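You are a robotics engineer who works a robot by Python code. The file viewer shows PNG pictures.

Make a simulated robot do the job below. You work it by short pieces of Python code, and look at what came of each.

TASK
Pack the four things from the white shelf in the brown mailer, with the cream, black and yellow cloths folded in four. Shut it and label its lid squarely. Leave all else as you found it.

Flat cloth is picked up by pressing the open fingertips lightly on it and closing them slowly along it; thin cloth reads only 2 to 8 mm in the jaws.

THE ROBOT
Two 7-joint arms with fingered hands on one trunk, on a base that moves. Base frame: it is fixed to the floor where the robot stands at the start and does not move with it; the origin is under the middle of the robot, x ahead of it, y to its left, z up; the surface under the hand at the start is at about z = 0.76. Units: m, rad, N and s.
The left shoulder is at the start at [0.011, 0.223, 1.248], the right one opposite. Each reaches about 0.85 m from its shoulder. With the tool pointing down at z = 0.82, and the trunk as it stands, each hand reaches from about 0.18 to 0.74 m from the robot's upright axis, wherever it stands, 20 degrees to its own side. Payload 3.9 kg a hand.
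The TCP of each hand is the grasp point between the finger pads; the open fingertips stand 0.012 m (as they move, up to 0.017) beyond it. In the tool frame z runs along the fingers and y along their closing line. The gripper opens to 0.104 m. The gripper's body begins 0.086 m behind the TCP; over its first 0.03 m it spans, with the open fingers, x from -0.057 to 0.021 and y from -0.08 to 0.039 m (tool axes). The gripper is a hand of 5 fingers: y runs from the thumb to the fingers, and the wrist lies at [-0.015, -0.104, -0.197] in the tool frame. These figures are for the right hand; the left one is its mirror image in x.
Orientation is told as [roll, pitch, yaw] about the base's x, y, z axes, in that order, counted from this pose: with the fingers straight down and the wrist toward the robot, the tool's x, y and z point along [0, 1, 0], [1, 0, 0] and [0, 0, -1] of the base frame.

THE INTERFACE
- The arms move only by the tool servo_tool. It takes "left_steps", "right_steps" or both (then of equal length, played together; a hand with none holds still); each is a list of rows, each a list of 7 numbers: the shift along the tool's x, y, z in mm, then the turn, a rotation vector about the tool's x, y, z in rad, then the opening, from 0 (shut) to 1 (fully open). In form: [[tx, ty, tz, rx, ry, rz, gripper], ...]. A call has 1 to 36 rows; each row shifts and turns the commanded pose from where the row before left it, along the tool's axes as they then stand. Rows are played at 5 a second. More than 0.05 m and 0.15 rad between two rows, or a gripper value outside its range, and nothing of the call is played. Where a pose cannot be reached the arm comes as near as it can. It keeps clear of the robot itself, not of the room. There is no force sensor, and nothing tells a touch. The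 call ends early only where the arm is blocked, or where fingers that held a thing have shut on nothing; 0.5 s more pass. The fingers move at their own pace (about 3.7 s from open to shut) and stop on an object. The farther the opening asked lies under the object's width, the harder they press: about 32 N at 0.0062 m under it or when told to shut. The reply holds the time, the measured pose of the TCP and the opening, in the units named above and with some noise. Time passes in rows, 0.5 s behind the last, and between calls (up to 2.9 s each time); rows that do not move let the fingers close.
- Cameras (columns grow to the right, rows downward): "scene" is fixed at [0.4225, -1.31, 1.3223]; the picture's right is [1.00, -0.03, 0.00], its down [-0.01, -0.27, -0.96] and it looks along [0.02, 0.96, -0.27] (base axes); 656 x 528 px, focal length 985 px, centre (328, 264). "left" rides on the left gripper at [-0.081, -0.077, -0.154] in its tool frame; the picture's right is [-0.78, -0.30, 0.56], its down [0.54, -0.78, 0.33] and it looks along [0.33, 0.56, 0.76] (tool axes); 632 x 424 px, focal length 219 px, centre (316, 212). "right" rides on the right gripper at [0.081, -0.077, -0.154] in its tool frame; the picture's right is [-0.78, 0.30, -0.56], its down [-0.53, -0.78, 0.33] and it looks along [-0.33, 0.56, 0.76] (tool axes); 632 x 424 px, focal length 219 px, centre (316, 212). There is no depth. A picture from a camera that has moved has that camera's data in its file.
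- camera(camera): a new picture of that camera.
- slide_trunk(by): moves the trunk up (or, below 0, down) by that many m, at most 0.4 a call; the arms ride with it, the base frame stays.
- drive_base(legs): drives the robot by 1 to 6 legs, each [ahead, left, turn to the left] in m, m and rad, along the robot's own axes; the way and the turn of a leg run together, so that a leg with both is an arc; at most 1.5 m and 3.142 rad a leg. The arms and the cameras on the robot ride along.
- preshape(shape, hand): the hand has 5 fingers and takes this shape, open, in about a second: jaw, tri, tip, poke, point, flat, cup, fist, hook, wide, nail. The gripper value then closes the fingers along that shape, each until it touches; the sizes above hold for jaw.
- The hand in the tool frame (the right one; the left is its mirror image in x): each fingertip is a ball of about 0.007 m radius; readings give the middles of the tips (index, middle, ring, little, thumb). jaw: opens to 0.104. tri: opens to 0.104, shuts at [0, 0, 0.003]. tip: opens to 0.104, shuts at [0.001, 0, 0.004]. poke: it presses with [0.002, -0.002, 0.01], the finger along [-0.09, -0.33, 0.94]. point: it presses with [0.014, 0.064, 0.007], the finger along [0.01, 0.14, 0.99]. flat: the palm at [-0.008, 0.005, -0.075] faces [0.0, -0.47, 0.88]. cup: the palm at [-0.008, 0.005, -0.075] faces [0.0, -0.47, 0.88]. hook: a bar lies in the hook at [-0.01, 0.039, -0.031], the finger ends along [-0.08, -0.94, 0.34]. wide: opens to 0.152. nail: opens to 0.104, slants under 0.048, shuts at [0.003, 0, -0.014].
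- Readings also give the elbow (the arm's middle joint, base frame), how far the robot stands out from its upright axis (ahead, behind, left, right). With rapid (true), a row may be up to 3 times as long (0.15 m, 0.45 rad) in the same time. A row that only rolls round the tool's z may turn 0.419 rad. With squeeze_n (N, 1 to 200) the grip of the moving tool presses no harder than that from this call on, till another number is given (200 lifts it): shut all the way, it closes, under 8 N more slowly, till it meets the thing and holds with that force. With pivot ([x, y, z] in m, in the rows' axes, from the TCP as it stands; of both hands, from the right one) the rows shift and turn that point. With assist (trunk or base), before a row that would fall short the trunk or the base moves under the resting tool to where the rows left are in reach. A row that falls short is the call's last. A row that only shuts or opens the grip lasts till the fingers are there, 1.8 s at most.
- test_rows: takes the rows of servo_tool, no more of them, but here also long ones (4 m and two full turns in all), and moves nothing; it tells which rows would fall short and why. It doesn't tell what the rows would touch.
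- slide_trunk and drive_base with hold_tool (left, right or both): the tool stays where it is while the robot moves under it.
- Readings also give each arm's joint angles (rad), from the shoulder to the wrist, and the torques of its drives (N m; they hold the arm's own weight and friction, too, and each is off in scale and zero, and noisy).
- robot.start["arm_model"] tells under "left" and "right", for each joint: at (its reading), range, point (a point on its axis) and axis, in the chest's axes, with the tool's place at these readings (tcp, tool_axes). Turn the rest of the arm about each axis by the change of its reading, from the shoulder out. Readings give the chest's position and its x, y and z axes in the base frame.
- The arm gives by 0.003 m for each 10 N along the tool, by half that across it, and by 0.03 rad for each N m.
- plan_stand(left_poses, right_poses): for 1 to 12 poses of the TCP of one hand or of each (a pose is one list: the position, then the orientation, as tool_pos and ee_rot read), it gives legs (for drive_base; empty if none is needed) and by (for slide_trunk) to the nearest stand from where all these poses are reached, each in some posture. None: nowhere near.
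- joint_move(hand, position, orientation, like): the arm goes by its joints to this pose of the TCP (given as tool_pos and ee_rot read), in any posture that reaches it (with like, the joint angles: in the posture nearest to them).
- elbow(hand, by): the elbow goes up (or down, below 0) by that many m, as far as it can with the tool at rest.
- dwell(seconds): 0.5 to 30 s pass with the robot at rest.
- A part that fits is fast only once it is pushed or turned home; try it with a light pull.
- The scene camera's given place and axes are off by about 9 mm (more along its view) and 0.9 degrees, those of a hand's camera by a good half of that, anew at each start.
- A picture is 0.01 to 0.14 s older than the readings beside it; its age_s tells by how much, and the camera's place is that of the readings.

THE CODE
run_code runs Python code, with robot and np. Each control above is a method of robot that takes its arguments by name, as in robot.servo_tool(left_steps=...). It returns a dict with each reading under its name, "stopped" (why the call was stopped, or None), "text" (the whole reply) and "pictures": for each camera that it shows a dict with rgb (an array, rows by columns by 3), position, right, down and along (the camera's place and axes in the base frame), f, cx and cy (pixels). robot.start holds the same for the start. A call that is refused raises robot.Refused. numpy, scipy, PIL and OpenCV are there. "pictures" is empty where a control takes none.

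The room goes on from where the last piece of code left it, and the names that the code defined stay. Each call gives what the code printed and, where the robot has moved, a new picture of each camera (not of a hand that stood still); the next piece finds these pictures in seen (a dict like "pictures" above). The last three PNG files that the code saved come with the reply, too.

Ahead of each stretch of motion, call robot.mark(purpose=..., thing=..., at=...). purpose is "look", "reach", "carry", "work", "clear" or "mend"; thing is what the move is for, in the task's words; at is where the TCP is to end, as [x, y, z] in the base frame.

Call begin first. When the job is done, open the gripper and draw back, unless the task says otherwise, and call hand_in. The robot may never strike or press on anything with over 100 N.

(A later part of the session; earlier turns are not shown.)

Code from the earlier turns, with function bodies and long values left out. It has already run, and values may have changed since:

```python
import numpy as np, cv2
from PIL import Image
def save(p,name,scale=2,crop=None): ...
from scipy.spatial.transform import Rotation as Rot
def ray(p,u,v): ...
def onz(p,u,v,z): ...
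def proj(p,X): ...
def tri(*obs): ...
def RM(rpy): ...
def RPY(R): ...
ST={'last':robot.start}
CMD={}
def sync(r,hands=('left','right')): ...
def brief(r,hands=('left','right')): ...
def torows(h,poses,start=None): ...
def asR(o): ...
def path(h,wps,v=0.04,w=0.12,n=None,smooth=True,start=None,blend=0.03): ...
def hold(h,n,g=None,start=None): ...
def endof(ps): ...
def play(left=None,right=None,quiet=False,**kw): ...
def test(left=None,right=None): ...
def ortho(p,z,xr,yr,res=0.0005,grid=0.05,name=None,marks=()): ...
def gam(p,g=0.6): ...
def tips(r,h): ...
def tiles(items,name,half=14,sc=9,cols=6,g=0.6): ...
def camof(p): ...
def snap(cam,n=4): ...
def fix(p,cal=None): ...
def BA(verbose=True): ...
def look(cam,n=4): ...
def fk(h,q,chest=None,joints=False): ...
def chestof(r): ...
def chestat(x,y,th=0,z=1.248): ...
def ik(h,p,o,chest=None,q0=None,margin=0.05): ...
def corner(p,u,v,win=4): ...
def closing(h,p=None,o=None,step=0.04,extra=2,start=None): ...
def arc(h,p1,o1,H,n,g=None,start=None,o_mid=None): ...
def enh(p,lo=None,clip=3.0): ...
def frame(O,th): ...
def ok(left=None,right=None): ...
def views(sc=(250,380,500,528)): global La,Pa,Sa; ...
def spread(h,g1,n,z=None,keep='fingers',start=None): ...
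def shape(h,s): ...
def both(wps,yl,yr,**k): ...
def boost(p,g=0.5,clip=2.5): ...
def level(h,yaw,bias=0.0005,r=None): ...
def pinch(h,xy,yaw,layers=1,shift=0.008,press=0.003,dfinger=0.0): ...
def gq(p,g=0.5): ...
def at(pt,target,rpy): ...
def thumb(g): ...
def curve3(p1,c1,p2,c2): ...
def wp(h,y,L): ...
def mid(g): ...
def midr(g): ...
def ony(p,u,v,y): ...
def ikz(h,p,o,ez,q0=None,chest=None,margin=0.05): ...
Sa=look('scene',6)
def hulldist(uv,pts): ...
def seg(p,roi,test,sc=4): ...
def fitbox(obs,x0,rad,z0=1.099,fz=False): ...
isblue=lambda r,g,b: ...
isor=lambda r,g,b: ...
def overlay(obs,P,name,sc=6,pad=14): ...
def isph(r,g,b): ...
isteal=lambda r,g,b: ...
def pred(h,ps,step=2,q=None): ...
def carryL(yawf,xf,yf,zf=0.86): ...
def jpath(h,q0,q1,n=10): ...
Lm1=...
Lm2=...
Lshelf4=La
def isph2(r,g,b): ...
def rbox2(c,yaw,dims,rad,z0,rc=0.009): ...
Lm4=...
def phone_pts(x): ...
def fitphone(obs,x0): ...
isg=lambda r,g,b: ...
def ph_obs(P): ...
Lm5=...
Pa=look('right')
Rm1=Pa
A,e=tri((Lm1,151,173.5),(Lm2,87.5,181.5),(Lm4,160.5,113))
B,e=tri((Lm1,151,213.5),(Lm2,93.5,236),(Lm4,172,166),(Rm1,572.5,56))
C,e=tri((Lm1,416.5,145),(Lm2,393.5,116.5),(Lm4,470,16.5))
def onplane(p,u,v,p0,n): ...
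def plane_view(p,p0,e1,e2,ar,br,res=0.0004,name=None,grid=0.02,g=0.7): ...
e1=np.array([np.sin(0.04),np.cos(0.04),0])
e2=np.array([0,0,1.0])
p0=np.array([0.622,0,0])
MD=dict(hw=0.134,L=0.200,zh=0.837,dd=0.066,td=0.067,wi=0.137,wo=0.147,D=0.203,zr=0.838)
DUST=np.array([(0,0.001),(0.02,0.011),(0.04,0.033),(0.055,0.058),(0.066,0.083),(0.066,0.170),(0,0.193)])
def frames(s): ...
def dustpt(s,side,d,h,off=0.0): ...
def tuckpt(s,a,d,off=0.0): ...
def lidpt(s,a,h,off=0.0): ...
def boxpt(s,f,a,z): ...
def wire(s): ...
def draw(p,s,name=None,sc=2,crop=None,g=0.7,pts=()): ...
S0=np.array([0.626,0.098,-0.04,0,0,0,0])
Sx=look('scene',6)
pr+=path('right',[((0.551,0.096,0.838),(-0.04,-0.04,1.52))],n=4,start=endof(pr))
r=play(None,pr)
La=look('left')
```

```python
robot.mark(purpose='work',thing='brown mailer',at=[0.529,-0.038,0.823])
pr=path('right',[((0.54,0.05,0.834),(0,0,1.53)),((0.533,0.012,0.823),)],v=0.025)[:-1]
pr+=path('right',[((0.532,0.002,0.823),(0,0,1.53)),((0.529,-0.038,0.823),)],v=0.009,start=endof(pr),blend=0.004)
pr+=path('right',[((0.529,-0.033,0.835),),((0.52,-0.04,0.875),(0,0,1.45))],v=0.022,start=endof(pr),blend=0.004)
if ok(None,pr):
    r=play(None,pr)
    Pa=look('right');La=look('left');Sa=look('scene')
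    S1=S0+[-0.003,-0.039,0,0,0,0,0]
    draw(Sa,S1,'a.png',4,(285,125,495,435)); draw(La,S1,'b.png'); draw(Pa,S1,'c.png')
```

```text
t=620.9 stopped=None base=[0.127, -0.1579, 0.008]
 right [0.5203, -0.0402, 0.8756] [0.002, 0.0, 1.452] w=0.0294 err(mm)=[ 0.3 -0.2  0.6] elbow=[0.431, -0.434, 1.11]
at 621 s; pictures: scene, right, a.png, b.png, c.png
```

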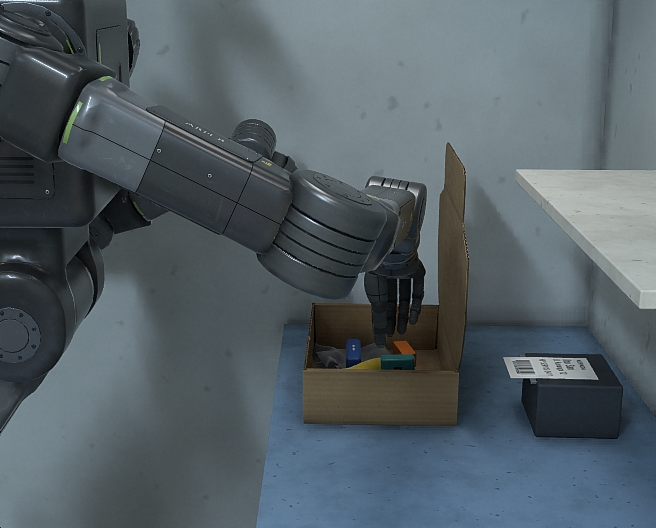

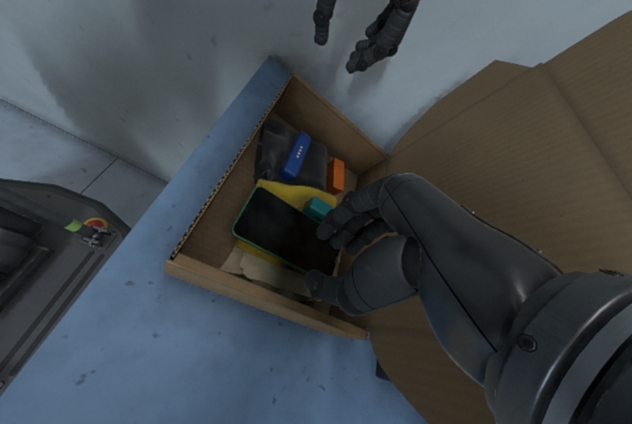

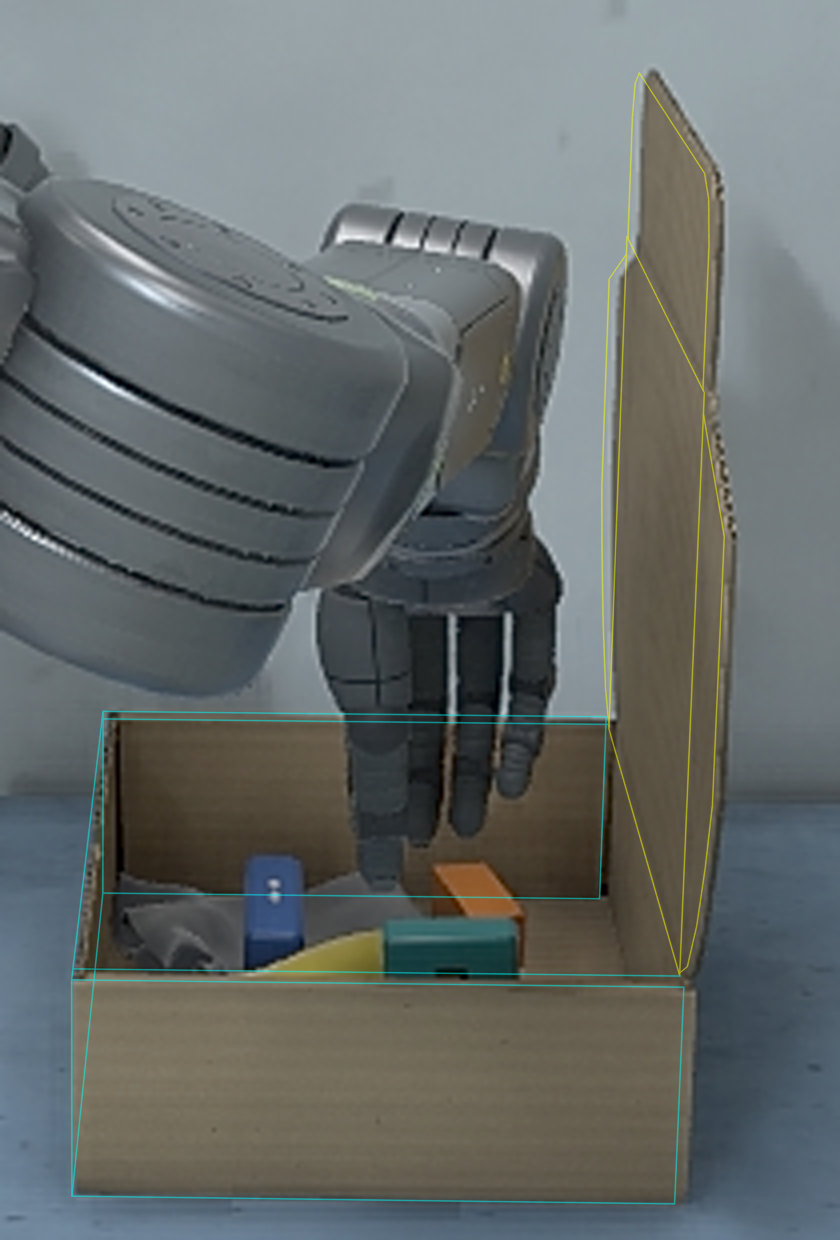

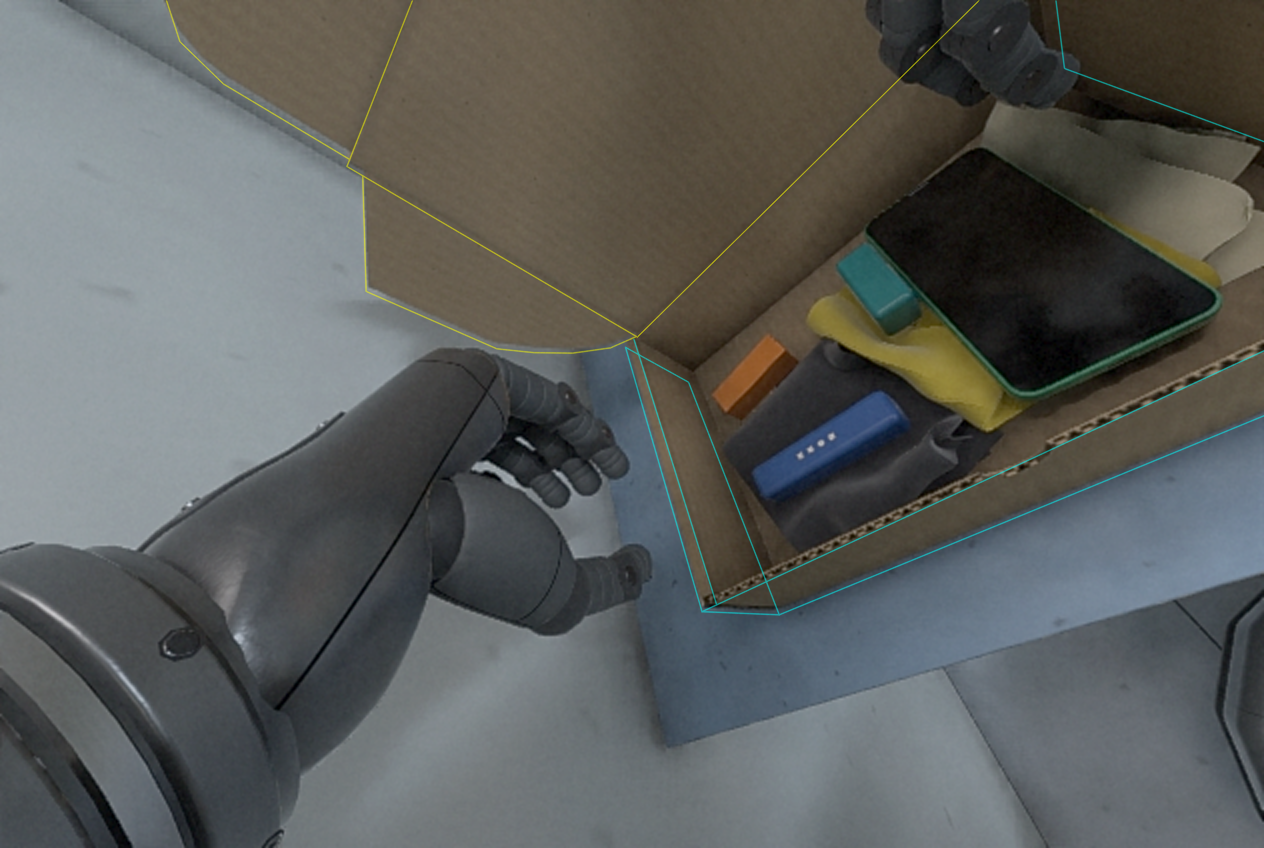

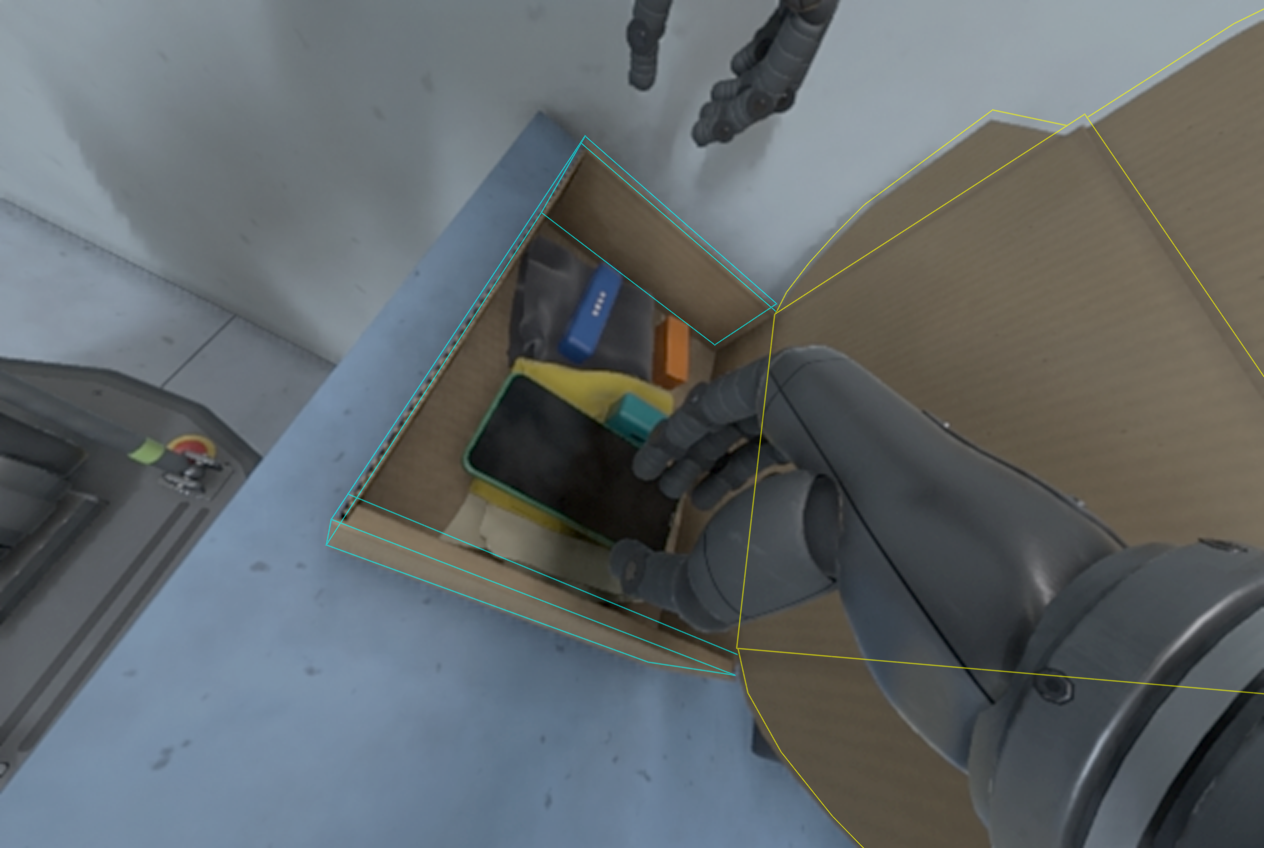

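```python
S1=np.array([0.6255,0.059,-0.045,0,0,0,0.])
def chain(pts,rs,n=3):
    out=[]
    for i in range(len(pts)-1):
        for t in np.linspace(0,1,n,endpoint=False): out.append((*(np.array(pts[i])*(1-t)+np.array(pts[i+1])*t),rs[i]*(1-t)+rs[i+1]*t))
    out.append((*pts[-1],rs[-1])); return out
MCP=[(-0.013,0.033,-0.087),(0.008,0.033,-0.085),(0.028,0.030,-0.086),(0.046,0.026,-0.089)]
def body():
    B={}
    B['palm']=sum([chain([m,(0.015+(m[0]-0.015)*0.6,-0.035,-0.122)],[0.013,0.02],4) for m in MCP],[])
    B['wrist']=chain([(0.015,-0.05,-0.135),(0.015,-0.104,-0.197)],[0.034,0.046],3)
    B['cam']=chain([(-0.088,-0.086,-0.166),(-0.02,-0.08,-0.165)],[0.024,0.012],3)
    return B
def handmodel(shape_,g=0.3):
    B=body()
    if shape_=='point':
        B['tip']=chain([(-0.0145,0.063,0),(-0.0143,0.0603,-0.019)],[0.007,0.008],3)
        B['index']=chain([(-0.0143,0.0603,-0.024),(-0.014,0.054,-0.046),MCP[0]],[0.009,0.0105,0.012])
        tp=[(0.0102,-0.0069,-0.0575),(0.0245,-0.0098,-0.063),(0.0373,-0.0094,-0.0676)]
        B['curled']=sum([chain([m,(m[0]*0.9,0.024,t[2]+0.017),(t[0],0.0,t[2]+0.017),t],[0.012,0.0105,0.009,0.007],2) for m,t in zip(MCP[1:],tp)],[])
        B['thumb']=chain([(-0.003,-0.028,-0.098),(-0.012,-0.014,-0.06),(-0.017,0.014,-0.038),(-0.0177,0.031,-0.027)],[0.018,0.013,0.01,0.0075],2)
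    else:
        o=0.007+0.052*g; tp=[(-0.006,o,0.004),(0.011,o,0.004),(0.0275,o+0.001,0),(0.0425,o+0.003,-0.012)]
        dip=[(t[0],t[1]+0.012*(1-0.6*g),t[2]-0.016) for t in tp]; pip=[((t[0]+m[0])/2,0.036+0.03*g if i<3 else 0.028+0.028*g,t[2]-0.042) for i,(t,m) in enumerate(zip(tp,MCP))]
        B['tip']=sum([chain([t,d],[0.007,0.009],2) for t,d in zip(tp,dip)],[])
        B['fingers']=sum([chain([d,p,m],[0.009,0.0105,0.012]) for d,p,m in zip(dip,pip,MCP)],[])
        B['thumbtip']=chain([(0,-o-0.001,0.003),(0,-o-0.012+0.015*g,-0.018)],[0.0075,0.01],2)
        B['thumb']=chain([(0,-o-0.012+0.015*g,-0.022),(-0.002,-0.029-0.022*g,-0.055),(-0.003,-0.028,-0.098)],[0.01,0.012,0.018])
    return {k:np.array(v) for k,v in B.items()}
def place(h,B,p,R):
    m=np.array([1 if h=='left' else -1,1,1]); return {k:(p+(v[:,:3]*m)@R.T,v[:,3]) for k,v in B.items()}
def polydist(P,poly):
    poly=np.array(poly); n=np.cross(poly[1]-poly[0],poly[-1]-poly[0]); n/=np.linalg.norm(n)
    c=poly.mean(0); ins=np.ones(len(P),bool); de=np.full(len(P),9.)
    for i in range(len(poly)):
        a,b=poly[i],poly[(i+1)%len(poly)]; e=b-a
        if e@e<1e-12: continue
        m=np.cross(n,e); m*=np.sign(m@(c-a)); ins&=((P-a)@m>=0)
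        t=np.clip((P-a)@e/(e@e),0,1); de=np.minimum(de,np.linalg.norm(P-a-t[:,None]*e,axis=1))
    return np.where(ins,np.abs((P-poly[0])@n),de)
def boxdist(P,lo,hi):
    return np.linalg.norm(np.maximum(np.maximum(np.array(lo)-P,P-np.array(hi)),0),axis=1)
def obstacles(s):
    m=MD; O={}; t=0.0015
    O['lid']=[lidpt(s,a,h,t) for a,h in [(-m['hw'],0),(m['hw'],0),(m['hw'],m['L']),(-m['hw'],m['L'])]]
    O['dL']=[dustpt(s,1,d,h,t) for d,h in DUST]; O['dR']=[dustpt(s,-1,d,h,t) for d,h in DUST]
    O['tuck']=[tuckpt(s,a,d,t) for a,d in [(-0.13,0),(0.13,0),(0.13,0.055),(0.118,0.067),(-0.118,0.067),(-0.13,0.055)]]
    O['front']=[boxpt(s,m['D']-0.001,a,z) for a,z in [(-m['wo'],0.76),(m['wo'],0.76),(m['wo'],m['zr']-t),(-m['wo'],m['zr']-t)]]
    for k,a in (('sideL',0.1385),('sideL2',0.1455),('sideR',-0.1385),('sideR2',-0.1455)):
        O[k]=[boxpt(s,f,a,z) for f,z in [(0,0.76),(m['D'],0.76),(m['D'],m['zr']-t),(0,m['zr']-t)]]
    O['back']=[boxpt(s,-0.0015,a,z) for a,z in [(-m['wo'],0.76),(m['wo'],0.76),(m['wo'],m['zr']-t),(-m['wo'],m['zr']-t)]]
    return O
def clearance(h,B,p,R,s,other=None):
    H=place(h,B,p,R); O=obstacles(s); res={}
    for k,(P,rad) in H.items():
        for n,poly in O.items(): res[k,n]=(polydist(P,poly)-rad).min()-0.0015
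        res[k,'wall']=(0.333-0.028*(P[:,0]-0.38)-P[:,1]-rad).min()
        res[k,'table']=(boxdist(P,(0.366,-0.59,0.70),(0.9,0.333,0.76))-rad).min()
        res[k,'shelf']=(boxdist(P,(0.688,-0.58,1.086),(0.9,-0.033,1.10))-rad).min()
        res[k,'disp']=(boxdist(P,(0.72,-0.125,0.76),(0.83,-0.02,0.84))-rad).min()
        if other is not None:
            res[k,'other']=min((np.linalg.norm(P[:,None]-Q[None],axis=2)-rad[:,None]-r2[None]).min() for Q,r2 in other.values())
    return res
def worst(res,skip=(),n=3):
    it=sorted([(v,k) for k,v in res.items() if k not in skip])[:n]; return ' '.join('%s-%s %.0f'%(k[0],k[1],v*1000) for v,k in it)
def aim(h,az,el,rho):
    """tool z heads az (base yaw), dips el; back of the hand faces outward, raised by rho"""
    sg=1 if h=='left' else -1
    z=np.array([np.cos(el)*np.cos(az),np.cos(el)*np.sin(az),-np.sin(el)]); o=sg*np.array([-np.sin(az),np.cos(az),0]); u=np.array([np.sin(el)*np.cos(az),np.sin(el)*np.sin(az),np.cos(el)])
    y=o*np.cos(rho)+u*np.sin(rho); return np.stack([np.cross(y,z),y,z],1)
HP=handmodel('point'); TP={'left':np.array([-0.0145,0.063,0]),'right':np.array([0.0145,0.063,0])}
d2r=np.pi/180
def flap_pose(h,s,hh,tau,el,rho,gap=0.0,rr=0.055):
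    sg=1 if h=='left' else -1; R=aim(h,s[2]-sg*tau*d2r,el*d2r,rho*d2r)
    F=R@np.array([0,0.14,0.99]); O,X,Y,Z,up,w=frames(s)
    E=dustpt(s,sg,0.066,hh,0.002); nrm=dustpt(s,sg,0,hh,1)-dustpt(s,sg,0,hh,0)
    o=np.cross(F,up); o/=np.linalg.norm(o); o*=np.sign(o@Y*sg)
    T=E+o*(0.008+gap)+F*0.011
    if F@nrm<0.0: T=dustpt(s,sg,rr,hh-0.004,0.003+0.007+gap)
    return T-R@TP[h],R,T
sched=[(0,0,30,25,15),(15,0,30,25,15),(30,0,30,25,15),(45,0,32,25,15),(60,0,35,25,18),(75,0,38,26,20),(90,0,42,28,25),(103,0,45,30,30),(102,15,45,33,35),(100,30,47,36,42),(98,42,49,40,48),(96,55,52,45,55)]
q={'left':ST['last']['left_joint angles'],'right':ST['last']['right_joint angles']}
for phi,th,tau,el,rho in sched:
    s=S1.copy(); s[3]=th*d2r; s[4]=s[5]=phi*d2r
    P={h:flap_pose(h,s,0.15,tau,el,rho) for h in q}
    for h,oth in (('left','right'),('right','left')):
        p,R,T=P[h]; c=clearance(h,HP,p,R,s,place(oth,HP,*P[oth][:2]))
        q[h],e,a,el_=ik(h,p,R,q0=q[h])
        print(phi,th,h[0],np.round(T,3),worst(c),'| ik',e,a,np.round(el_,2),np.round(q[h],1))
```

```text
0 0 l [0.649 0.262 0.983] tip-dL -1 index-dL 4 palm-wall 12 | ik 0.0 0.0 [0.13 0.12 0.92] [-0.1  0.1  0.5  1.9  0.8 -0.6  0.5]
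0 0 r [ 0.631 -0.145  0.983] tip-dR -1 index-dR 4 thumb-dR 17 | ik 0.0 0.0 [ 0.16 -0.3   0.93] [ 0.  -0.2 -0.8  1.7  1.9  1.  -1. ]
15 0 l [0.632 0.261 0.983] tip-dL -1 index-dL 4 palm-wall 13 | ik 0.0 0.0 [0.11 0.11 0.92] [-0.1  0.1  0.5  2.   0.8 -0.6  0.5]
15 0 r [ 0.614 -0.143  0.983] tip-dR -1 index-dR 4 thumb-dR 19 | ik 0.0 0.0 [ 0.14 -0.3   0.93] [-0.  -0.2 -0.8  1.8  1.9  1.  -1. ]
30 0 l [0.615 0.256 0.983] tip-dL -1 index-dL 4 palm-wall 19 | ik 0.0 0.0 [0.09 0.11 0.92] [-0.2  0.1  0.5  2.   0.8 -0.6  0.5]
30 0 r [ 0.598 -0.136  0.983] tip-dR -1 index-dR 4 thumb-dR 19 | ik 0.0 0.0 [ 0.13 -0.3   0.93] [-0.1 -0.2 -0.8  1.8  1.8  1.  -1. ]
45 0 l [0.601 0.246 0.983] tip-dL -1 index-dL 5 thumb-dL 19 | ik 0.0 0.0 [0.07 0.11 0.93] [-0.2  0.1  0.5  2.   0.9 -0.6  0.5]
45 0 r [ 0.584 -0.125  0.983] tip-dR -1 index-dR 5 thumb-dR 19 | ik 0.0 0.0 [ 0.12 -0.31  0.93] [-0.1 -0.2 -0.8  1.8  1.8  1.  -1. ]
60 0 l [0.59  0.232 0.983] tip-dL -0 index-dL 5 thumb-dL 19 | ik 0.0 0.0 [0.05 0.13 0.94] [-0.3  0.2  0.5  2.   1.1 -0.6  0.3]
60 0 r [ 0.574 -0.11   0.983] tip-dR -0 index-dR 5 thumb-dR 19 | ik 0.0 0.0 [ 0.12 -0.32  0.93] [-0.1 -0.1 -0.9  1.8  1.8  1.  -1. ]
75 0 l [0.582 0.219 0.983] tip-dL -0 index-dL 8 thumb-dL 19 | ik 0.0 0.0 [0.04 0.15 0.94] [-0.4  0.2  0.5  2.   1.2 -0.6  0.2]
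75 0 r [ 0.568 -0.096  0.983] tip-dR -0 index-dR 8 thumb-dR 19 | ik 0.0 0.0 [ 0.12 -0.33  0.92] [-0.1 -0.1 -0.9  1.8  1.9  1.  -1. ]
90 0 l [0.577 0.205 0.983] tip-dL 0 index-dL 12 thumb-dL 22 | ik 0.0 0.0 [0.04 0.17 0.95] [-0.4  0.3  0.5  2.   1.4 -0.6 -0. ]
90 0 r [ 0.564 -0.082  0.983] tip-dR -0 index-dR 12 thumb-dR 22 | ik 0.0 0.0 [ 0.13 -0.35  0.92] [-0.1 -0.  -0.9  1.9  1.9  0.9 -1.1]
103 0 l [0.576 0.193 0.983] tip-dL 0 index-dL 15 wrist-wall 17 | ik 0.0 0.0 [0.04 0.17 0.95] [-0.4  0.3  0.5  2.   1.5 -0.7 -0.2]
103 0 r [ 0.564 -0.07   0.983] tip-dR 0 index-dR 15 thumb-dR 26 | ik 0.0 0.0 [ 0.14 -0.37  0.92] [-0.   0.  -0.9  1.9  2.   0.9 -1.2]
102 15 l [0.54  0.195 0.964] tip-dL -0 wrist-wall 5 index-dL 14 | ik 0.0 0.0 [0.02 0.16 0.95] [-0.4  0.3  0.6  1.9  1.7 -0.7 -0.5]
102 15 r [ 0.528 -0.069  0.964] tip-dR 0 index-dR 14 thumb-dR 25 | ik 0.0 0.0 [ 0.12 -0.39  0.92] [-0.1  0.1 -1.   1.9  1.9  0.9 -1.2]
100 30 l [0.51  0.199 0.935] wrist-wall -22 tip-dL -0 index-dL 13 | ik 0.0 0.0 [0.02 0.16 0.95] [-0.4  0.2  0.6  1.8  1.8 -0.9 -0.8]
100 30 r [ 0.498 -0.07   0.935] tip-dR 0 index-dR 13 thumb-dR 22 | ik 0.0 0.0 [ 0.11 -0.43  0.92] [-0.1  0.2 -1.   1.9  1.9  0.8 -1.2]
98 42 l [0.493 0.201 0.908] wrist-wall -46 tip-dL -0 palm-wall 4 | ik 0.0 0.0 [0.02 0.17 0.96] [-0.4  0.3  0.6  1.7  1.9 -1.  -1. ]
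98 42 r [ 0.48  -0.071  0.908] tip-dR 0 index-dR 12 thumb-dR 20 | ik 0.0 0.0 [ 0.11 -0.46  0.93] [-0.1  0.3 -1.1  1.9  1.9  0.7 -1.3]
96 55 l [0.48  0.204 0.875] wrist-wall -75 palm-wall -13 tip-dL -0 | ik 0.0 0.0 [0.04 0.19 0.96] [-0.4  0.3  0.6  1.6  1.9 -1.2 -1.2]
96 55 r [ 0.468 -0.072  0.875] tip-dR -0 index-dR 11 thumb-dR 20 | ik 0.0 0.0 [ 0.13 -0.49  0.94] [-0.1  0.4 -1.1  1.9  2.   0.7 -1.4]
at 621 s; pictures: none, as the robot has not moved
```

```python
import itertools
def scan(h,phi,th,hh=0.15,taus=(15,25,35,45,55),els=(15,30,45,60),rhos=(-30,-15,0,15,30,50,70),top=6):
    s=S1.copy(); s[3]=th*d2r; s[4]=s[5]=phi*d2r; out=[]
    for t,e,r_ in itertools.product(taus,els,rhos):
        p,R,T=flap_pose(h,s,hh,t,e,r_); c=clearance(h,HP,p,R,s)
        for k in [('tip','dL'),('tip','dR'),('index','dL'),('index','dR')]: c.pop(k)
        out.append((min(c.values()),t,e,r_,worst(c,n=2),np.round(p+R@[0.015*(1 if h=='left' else -1),-0.104,-0.197],2)))
    out.sort(key=lambda x:-x[0])
    for o in out[:top]: print(h,phi,th,o[1:])
for phi,th in [(0,0),(103,0),(100,30),(96,55)]: scan('left',phi,th,top=8)
```

```text
left 0 0 (35, 15, 0, 'thumb-dL 16 palm-wall 22', array([0.39, 0.25, 1.01]))
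left 0 0 (15, 45, 30, 'thumb-dL 16 palm-wall 18', array([0.4 , 0.21, 1.04]))
left 0 0 (15, 30, 30, 'thumb-dL 16 palm-wall 18', array([0.39, 0.21, 0.99]))
left 0 0 (25, 15, 15, 'thumb-dL 16 palm-wall 22', array([0.39, 0.22, 0.97]))
left 0 0 (25, 30, 15, 'thumb-dL 16 palm-wall 19', array([0.39, 0.22, 1.02]))
left 0 0 (15, 60, 30, 'thumb-dL 16 palm-wall 19', array([0.42, 0.2 , 1.09]))
left 0 0 (15, 15, 30, 'thumb-dL 15 palm-wall 21', array([0.4 , 0.21, 0.93]))
left 0 0 (25, 45, 15, 'thumb-dL 15 palm-wall 18', array([0.41, 0.22, 1.07]))
left 103 0 (45, 15, 15, 'thumb-dL 25 curled-dL 40', array([0.32, 0.24, 0.96]))
left 103 0 (15, 45, 70, 'thumb-dL 25 curled-dL 46', array([0.32, 0.24, 1.  ]))
left 103 0 (35, 60, 50, 'thumb-dL 24 wrist-wall 25', array([0.35, 0.26, 1.08]))
left 103 0 (25, 45, 50, 'thumb-dL 24 curled-dL 44', array([0.32, 0.23, 1.02]))
left 103 0 (15, 60, 70, 'thumb-dL 24 curled-dL 44', array([0.33, 0.24, 1.07]))
left 103 0 (35, 30, 30, 'thumb-dL 24 curled-dL 42', array([0.32, 0.23, 0.99]))
left 103 0 (45, 30, 15, 'thumb-dL 24 curled-dL 43', array([0.32, 0.24, 1.02]))
left 103 0 (25, 30, 50, 'thumb-dL 24 curled-dL 42', array([0.32, 0.23, 0.95]))
left 100 30 (15, 15, 70, 'thumb-dL 24 thumb-sideL 28', array([0.28, 0.24, 0.83]))
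left 100 30 (15, 30, 70, 'thumb-dL 23 wrist-wall 43', array([0.26, 0.25, 0.89]))
left 100 30 (25, 15, 50, 'thumb-dL 23 curled-sideL2 27', array([0.27, 0.23, 0.84]))
left 100 30 (15, 15, 50, 'thumb-dL 21 curled-front 23', array([0.27, 0.19, 0.84]))
left 100 30 (25, 30, 50, 'thumb-dL 20 curled-dL 42', array([0.25, 0.24, 0.91]))
left 100 30 (35, 15, 30, 'thumb-dL 20 curled-sideL2 28', array([0.26, 0.23, 0.88]))
left 100 30 (15, 45, 70, 'thumb-dL 19 curled-dL 40', array([0.26, 0.25, 0.96]))
left 100 30 (35, 15, 50, 'wrist-wall 19 thumb-dL 24', array([0.28, 0.27, 0.84]))
left 96 55 (15, 60, 0, 'thumb-dL 11 tip-sideL 15', array([0.31, 0.08, 1.02]))
left 96 55 (15, 45, 70, 'thumb-dL 10 curled-sideL2 22', array([0.23, 0.25, 0.9 ]))
left 96 55 (15, 45, -15, 'thumb-dL 10 palm-tuck 17', array([0.31, 0.08, 1.02]))
left 96 55 (15, 45, 0, 'thumb-dL 10 curled-dL 21', array([0.28, 0.09, 0.99]))
left 96 55 (55, 15, 0, 'wrist-wall 10 curled-front 10', array([0.23, 0.28, 0.9 ]))
left 96 55 (55, 15, -15, 'thumb-dL 10 curled-sideL2 18', array([0.24, 0.27, 0.94]))
left 96 55 (35, 60, 50, 'thumb-dL 10 wrist-wall 16', array([0.25, 0.27, 0.97]))
left 96 55 (45, 45, 30, 'thumb-dL 9 wrist-wall 15', array([0.24, 0.28, 0.94]))
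at 621 s; pictures: none, as the robot has not moved
```

```python
def checkpath(pl,pr,s,Bl=HP,Br=HP,skip=(),step=2,ikk=True):
    n=max(len(pl or []),len(pr or [])); q={h:ST['last'][h+'_joint angles'] for h in ('left','right')}
    for i in range(n):
        cur={h:(ps[min(i,len(ps)-1)] if ps else (CMD[h]['p'],CMD[h]['R'],0)) for h,ps in (('left',pl),('right',pr))}
        ss=s[i] if isinstance(s,list) else s; B={'left':Bl,'right':Br}; line=''
        for h,oth,ps in (('left','right',pl),('right','left',pr)):
            if not ps: continue
            p,R,_=cur[h]
            if ikk: q[h],e,a,el=ik(h,p,R,q0=q[h])
            if i%step==step-1 or i==n-1:
                c=clearance(h,B[h],p,R,ss,place(oth,B[oth],*cur[oth][:2]))
                line+=' %s %s [%s] '%(h[0].upper(),np.round(p,3),worst(c,skip,2))+('ik%s el%s'%('' if e<1 and a<0.005 else ' FAIL %.0f %.2f'%(e,a),np.round(el,2)) if ikk else '')
        if line: print(i,line)
    return q
AL=(25,30,15); AR=(38,30,45)
pL,RL,TLp=flap_pose('left',S1,0.15,*AL,gap=0.006); pR,RR,TRp=flap_pose('right',S1,0.15,*AR,gap=0.006)
print(TLp,TRp,RPY(RL),RPY(RR))
pl=path('left',[(pL+[-0.055,0.008,-0.005],RL),(pL,RL)],v=0.03,blend=0.01)
pr=path('right',[((0.50,-0.11,0.92),Rot.from_matrix(np.array([CMD['right']['R'],RR])).mean().as_matrix()),(pR+[-0.05,-0.018,0.0],RR),(pR,RR)],v=0.03,blend=0.01)
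print(len(pl),len(pr)); q=checkpath(pl,pr,S1); print({h:np.round(v,2) for h,v in q.items()}); print(ok(pl,pr))
```

```text
[0.6502 0.2688 0.9819] [ 0.6341 -0.1482  0.9825] [-1.0321 -0.2261  0.9563] [ 0.8861 -0.6591 -0.4889]
15 19
1  L [0.471 0.195 0.915] [tip-sideL 80 tip-sideL2 82] ik el[0.06 0.23 0.97] R [ 0.517 -0.052  0.882] [palm-lid 42 curled-lid 43] ik el[ 0.42 -0.46  1.1 ]
3  L [0.487 0.202 0.921] [palm-wall 59 curled-wall 60] ik el[0.05 0.21 0.96] R [ 0.512 -0.069  0.894] [palm-dR 48 curled-dR 49] ik el[ 0.38 -0.5   1.06]
5  L [0.503 0.21  0.928] [palm-wall 39 curled-wall 40] ik el[0.05 0.18 0.95] R [ 0.507 -0.087  0.905] [palm-dR 58 curled-dR 59] ik el[ 0.33 -0.53  1.03]
7  L [0.519 0.217 0.935] [palm-wall 24 curled-wall 25] ik el[0.06 0.16 0.94] R [ 0.502 -0.105  0.917] [curled-dR 71 palm-dR 75] ik el[ 0.27 -0.54  0.99]
9  L [0.536 0.224 0.942] [palm-wall 13 curled-wall 14] ik el[0.07 0.13 0.93] R [ 0.507 -0.118  0.923] [tip-dR 66 tip-lid 67] ik el[ 0.21 -0.52  0.96]
11  L [0.552 0.232 0.949] [palm-wall 7 curled-wall 8] ik el[0.08 0.1  0.92] R [ 0.518 -0.129  0.926] [tip-dR 50 tip-lid 60] ik el[ 0.15 -0.48  0.93]
13  L [0.597 0.227 0.954] [tip-dL 4 palm-wall 11] ik el[0.13 0.09 0.92] R [ 0.529 -0.14   0.93 ] [tip-dR 37 index-dR 51] ik el[ 0.09 -0.41  0.92]
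15  L [0.61  0.225 0.956] [tip-dL 5 index-dL 8] ik el[0.14 0.09 0.92] R [ 0.539 -0.151  0.934] [tip-dR 32 index-dR 52] ik el[ 0.04 -0.32  0.94]
17  L [0.61  0.225 0.956] [tip-dL 5 index-dL 8] ik el[0.14 0.09 0.92] R [ 0.579 -0.141  0.935] [tip-dR 4 index-dR 17] ik el[ 0.08 -0.29  0.94]
18  L [0.61  0.225 0.956] [tip-dL 5 index-dL 8] ik el[0.14 0.09 0.92] R [ 0.592 -0.136  0.935] [tip-dR 5 index-dR 8] ik el[ 0.09 -0.28  0.94]
{'left': array([-0.02,  0.04,  0.51,  1.97,  0.54, -0.74,  0.59]), 'right': array([-0.21, -0.28, -0.32,  1.84, -0.64, -0.18,  0.97])}
True
at 621 s; pictures: scene
```

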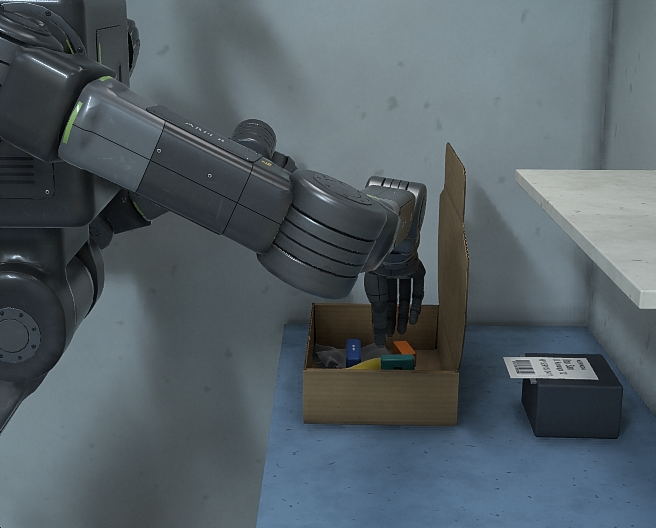

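```python
AL=(24,30,15); AR=(30,52,85)
pL,RL,TLp=flap_pose('left',S1,0.145,*AL,gap=0.005); pR,RR,TRp=flap_pose('right',S1,0.145,*AR,gap=0.005)
print(TLp,TRp,RPY(RL),RPY(RR))
pl=path('left',[(pL+[-0.05,0.003,-0.005],RL),(pL,RL)],v=0.03,blend=0.01)
pr=path('right',[((0.50,-0.12,0.92),Rot.from_matrix(np.array([CMD['right']['R'],RR])).mean().as_matrix()),(pR+[-0.045,-0.016,0.0],RR),(pR,RR)],v=0.03,blend=0.01)
print(len(pl),len(pr)); q=checkpath(pl,pr,S1); print({h:np.round(v,2) for h,v in q.items()}); print(ok(pl,pr))
for phi,th,al,ar in [(30,0,(25,30,15),(30,52,85)),(60,0,(28,30,18),(33,52,85)),(90,0,(32,30,22),(38,52,85)),(105,0,(35,30,25),(42,52,85)),(102,15,(32,30,33),(45,52,85)),(100,30,(28,32,42),(48,52,85)),(98,42,(26,36,46),(52,52,85)),(96,55,(25,40,50),(55,52,85))]:
    s=S1.copy(); s[3]=th*d2r; s[4]=s[5]=phi*d2r
    P={'left':flap_pose('left',s,0.145,*al),'right':flap_pose('right',s,0.145,*ar)}
    for h,oth in (('left','right'),('right','left')):
        p,R,T=P[h]; c=clearance(h,HP,p,R,s,place(oth,HP,*P[oth][:2]))
        q[h],e,a,el_=ik(h,p,R,q0=q[h])
        print(phi,th,h[0],np.round(T,3),worst(c,[('tip','dL'),('tip','dR')]),'| ik',e,a,np.round(el_,2),np.round(q[h],1))
```

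```text
[0.6497 0.2681 0.9769] [ 0.6314 -0.149   0.9744] [-1.0321 -0.2261  0.9737] [ 0.068  -0.6603  0.368 ]
15 14
1  L [0.471 0.194 0.914] [tip-sideL 80 tip-sideL2 82] ik el[0.06 0.23 0.97] R [ 0.515 -0.059  0.886] [palm-lid 46 curled-lid 47] ik el[ 0.42 -0.47  1.1 ]
3  L [0.488 0.2   0.92 ] [palm-wall 62 curled-wall 63] ik el[0.06 0.2  0.96] R [ 0.508 -0.088  0.902] [palm-dR 57 curled-dR 58] ik el[ 0.38 -0.51  1.07]
5  L [0.505 0.206 0.926] [palm-wall 43 curled-wall 44] ik el[0.06 0.18 0.95] R [ 0.501 -0.118  0.919] [curled-dR 71 palm-dR 73] ik el[ 0.33 -0.54  1.04]
7  L [0.522 0.213 0.932] [palm-wall 29 curled-wall 30] ik el[0.06 0.15 0.94] R [ 0.515 -0.146  0.925] [tip-dR 65 tip-lid 69] ik el[ 0.29 -0.56  1.02]
9  L [0.539 0.219 0.938] [palm-wall 19 curled-wall 20] ik el[0.07 0.12 0.93] R [ 0.532 -0.174  0.931] [tip-dR 40 index-dR 51] ik el[ 0.25 -0.56  1.  ]
11  L [0.556 0.225 0.944] [palm-wall 15 curled-wall 16] ik el[0.09 0.09 0.92] R [ 0.556 -0.192  0.935] [tip-dR 21 index-dR 35] ik el[ 0.22 -0.55  0.98]
13  L [0.597 0.225 0.949] [tip-dL 2 palm-wall 15] ik el[0.13 0.08 0.92] R [ 0.591 -0.18   0.935] [tip-dR 4 index-dR 5] ik el[ 0.25 -0.53  0.98]
14  L [0.611 0.224 0.951] [tip-dL 4 index-dL 7] ik el[0.14 0.08 0.92] R [ 0.591 -0.18   0.935] [tip-dR 4 index-dR 5] ik el[ 0.25 -0.53  0.98]
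{'left': array([-0.02,  0.02,  0.51,  1.96,  0.51, -0.72,  0.6 ]), 'right': array([ 0.35,  0.53, -0.91,  2.03, -0.31, -0.77,  0.99])}
True
30 0 l [0.615 0.257 0.977] index-dL 4 thumb-dL 19 palm-wall 26 | ik 0.0 0.0 [0.11 0.08 0.92] [-0.1  0.   0.5  2.1  0.6 -0.7  0.6]
30 0 r [ 0.596 -0.135  0.974] index-dR 2 thumb-dR 25 curled-dR 44 | ik 0.0 0.0 [ 0.23 -0.52  0.97] [ 0.3  0.5 -0.9  2.1 -0.4 -0.8  1. ]
60 0 l [0.589 0.234 0.977] index-dL 4 thumb-dL 19 curled-dL 36 | ik 0.0 0.0 [0.06 0.09 0.93] [-0.3  0.1  0.5  2.1  0.7 -0.6  0.5]
60 0 r [ 0.575 -0.109  0.978] index-dR 1 thumb-dR 22 curled-dR 42 | ik 0.0 0.0 [ 0.23 -0.52  0.96] [ 0.3  0.5 -1.   2.1 -0.4 -0.8  1. ]
90 0 l [0.577 0.205 0.978] index-dL 9 thumb-dL 20 curled-dL 38 | ik 0.0 0.0 [0.03 0.12 0.94] [-0.4  0.1  0.4  2.1  0.8 -0.5  0.4]
90 0 r [ 0.564 -0.082  0.978] index-dR 9 thumb-dR 30 tip-lid 49 | ik 0.0 0.0 [ 0.24 -0.51  0.97] [ 0.3  0.5 -1.   2.1 -0.3 -0.8  0.9]
105 0 l [0.576 0.191 0.978] index-dL 13 thumb-dL 24 curled-dL 42 | ik 0.0 0.0 [0.02 0.15 0.95] [-0.4  0.2  0.4  2.1  1.  -0.5  0.3]
105 0 r [ 0.564 -0.068  0.978] index-dR 12 thumb-dR 34 tip-lid 49 | ik 0.0 0.0 [ 0.26 -0.51  0.97] [ 0.4  0.5 -1.1  2.1 -0.3 -0.7  0.9]
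102 15 l [0.541 0.195 0.959] index-dL 11 thumb-dL 22 curled-dL 43 | ik 0.0 0.0 [-0.01  0.14  0.96] [-0.5  0.2  0.4  2.1  1.5 -0.4 -0.3]
102 15 r [ 0.529 -0.069  0.959] index-dR 11 thumb-dR 33 tip-lid 49 | ik 0.0 0.0 [ 0.23 -0.53  0.97] [ 0.3  0.5 -1.1  2.1 -0.3 -0.7  0.9]
100 30 l [0.513 0.199 0.931] index-dL 8 thumb-dL 18 curled-dL 41 | ik 0.0 0.0 [-0.01  0.08  0.95] [-0.5  0.   0.5  2.   1.7 -0.6 -0.8]
100 30 r [ 0.501 -0.07   0.931] index-dR 11 thumb-dR 32 tip-lid 49 | ik 0.0 0.0 [ 0.21 -0.54  0.97] [ 0.2  0.6 -1.1  2.1 -0.4 -0.6  0.9]
98 42 l [0.496 0.201 0.904] index-dL 6 thumb-dL 13 curled-front 29 | ik 0.0 0.0 [-0.02  0.07  0.96] [-0.5 -0.   0.6  1.9  1.8 -0.6 -1. ]
98 42 r [ 0.484 -0.071  0.904] index-dR 11 thumb-dR 32 index-lid 45 | ik 0.0 0.0 [ 0.2  -0.55  0.97] [ 0.2  0.6 -1.1  2.  -0.4 -0.4  1. ]
96 55 l [0.484 0.204 0.872] index-dL 5 thumb-dL 6 curled-sideL2 13 | ik 0.0 0.0 [-0.01  0.07  0.96] [-0.5 -0.   0.6  1.8  1.8 -0.7 -1.1]
96 55 r [ 0.472 -0.072  0.872] index-dR 11 tip-sideR 27 tip-sideR2 28 | ik 0.0 0.0 [ 0.18 -0.54  0.97] [ 0.1  0.6 -1.1  1.9 -0.5 -0.3  1. ]
at 621 s; pictures: scene
```

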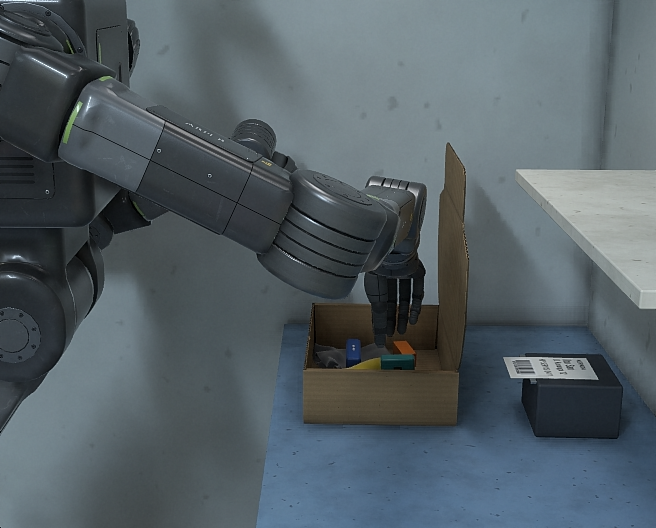

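```python
robot.mark(purpose='reach',thing="mailer's side flaps",at=[float(v) for v in pL])
shape('left','point'); shape('right','point')
pl=path('left',[(pL+[-0.05,0.005,-0.005],RL),(pL,RL)],v=0.03,blend=0.01)
pr=path('right',[((0.50,-0.12,0.92),Rot.from_matrix(np.array([CMD['right']['R'],RR])).mean().as_matrix()),(pR+[-0.045,-0.016,0.0],RR),(pR,RR)],v=0.03,blend=0.01,n=len(pl))
if ok(pl,pr):
    r=play(pl,pr); print(r['left_fingertips'],r['right_fingertips'],tips(r,'left')[0],tips(r,'right')[0],r['stands out'])
    def show(s,sc=(285,125,505,435)):
        global Pa,La,Sa
        Pa=look('right');La=look('left');Sa=look('scene'); r=ST['last']; t=[tips(r,'left')[0],tips(r,'right')[0]]
        draw(Sa,s,'a.png',4,sc,pts=t); draw(La,s,'b.png',pts=t[:1]); draw(Pa,s,'c.png',pts=t[1:])
    show(S1)
```

```text
left point None 0.0 [[-0.0143, 0.064, 0.0002], [0.0101, -0.0079, -0.0523], [0.0244, -0.0091, -0.0593], [0.0373, -0.0103, -0.0599], [-0.0179, 0.0337, -0.0273]]
right point None 0.0 [[0.0139, 0.0653, -0.0013], [-0.009, -0.0079, -0.0515], [-0.0245, -0.0094, -0.0588], [-0.0355, -0.0093, -0.0621], [0.0184, 0.0323, -0.026]]
t=628.4 stopped=None base=[0.127, -0.1579, 0.008]
 left [0.6105, 0.2249, 0.9493] [-1.028, -0.223, 0.977] w=0.0960 err(mm)=[-0.1  1.1 -1.3] elbow=[0.116, 0.145, 0.929]
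 right [0.5909, -0.1797, 0.9347] [0.065, -0.663, 0.372] w=0.0960 err(mm)=[ 0.2  0.5 -0.2] elbow=[0.261, -0.54, 0.988]
[[-0.0144, 0.0632, -0.0005], [0.0103, -0.0066, -0.0568], [0.0251, -0.0102, -0.0617], [0.0368, -0.0104, -0.0665], [-0.0181, 0.0314, -0.027]] [[0.0139, 0.0615, 0.0001], [-0.0085, -0.0073, -0.0568], [-0.025, -0.0102, -0.0622], [-0.0372, -0.0099, -0.0669], [0.0177, 0.0311, -0.0262]] [0.6492 0.2698 0.9756] [ 0.6306 -0.1493  0.9732] [0.54, 0.33, 0.46, 0.46]
at 628 s; pictures: scene, right, left, a.png, b.png, c.png
```

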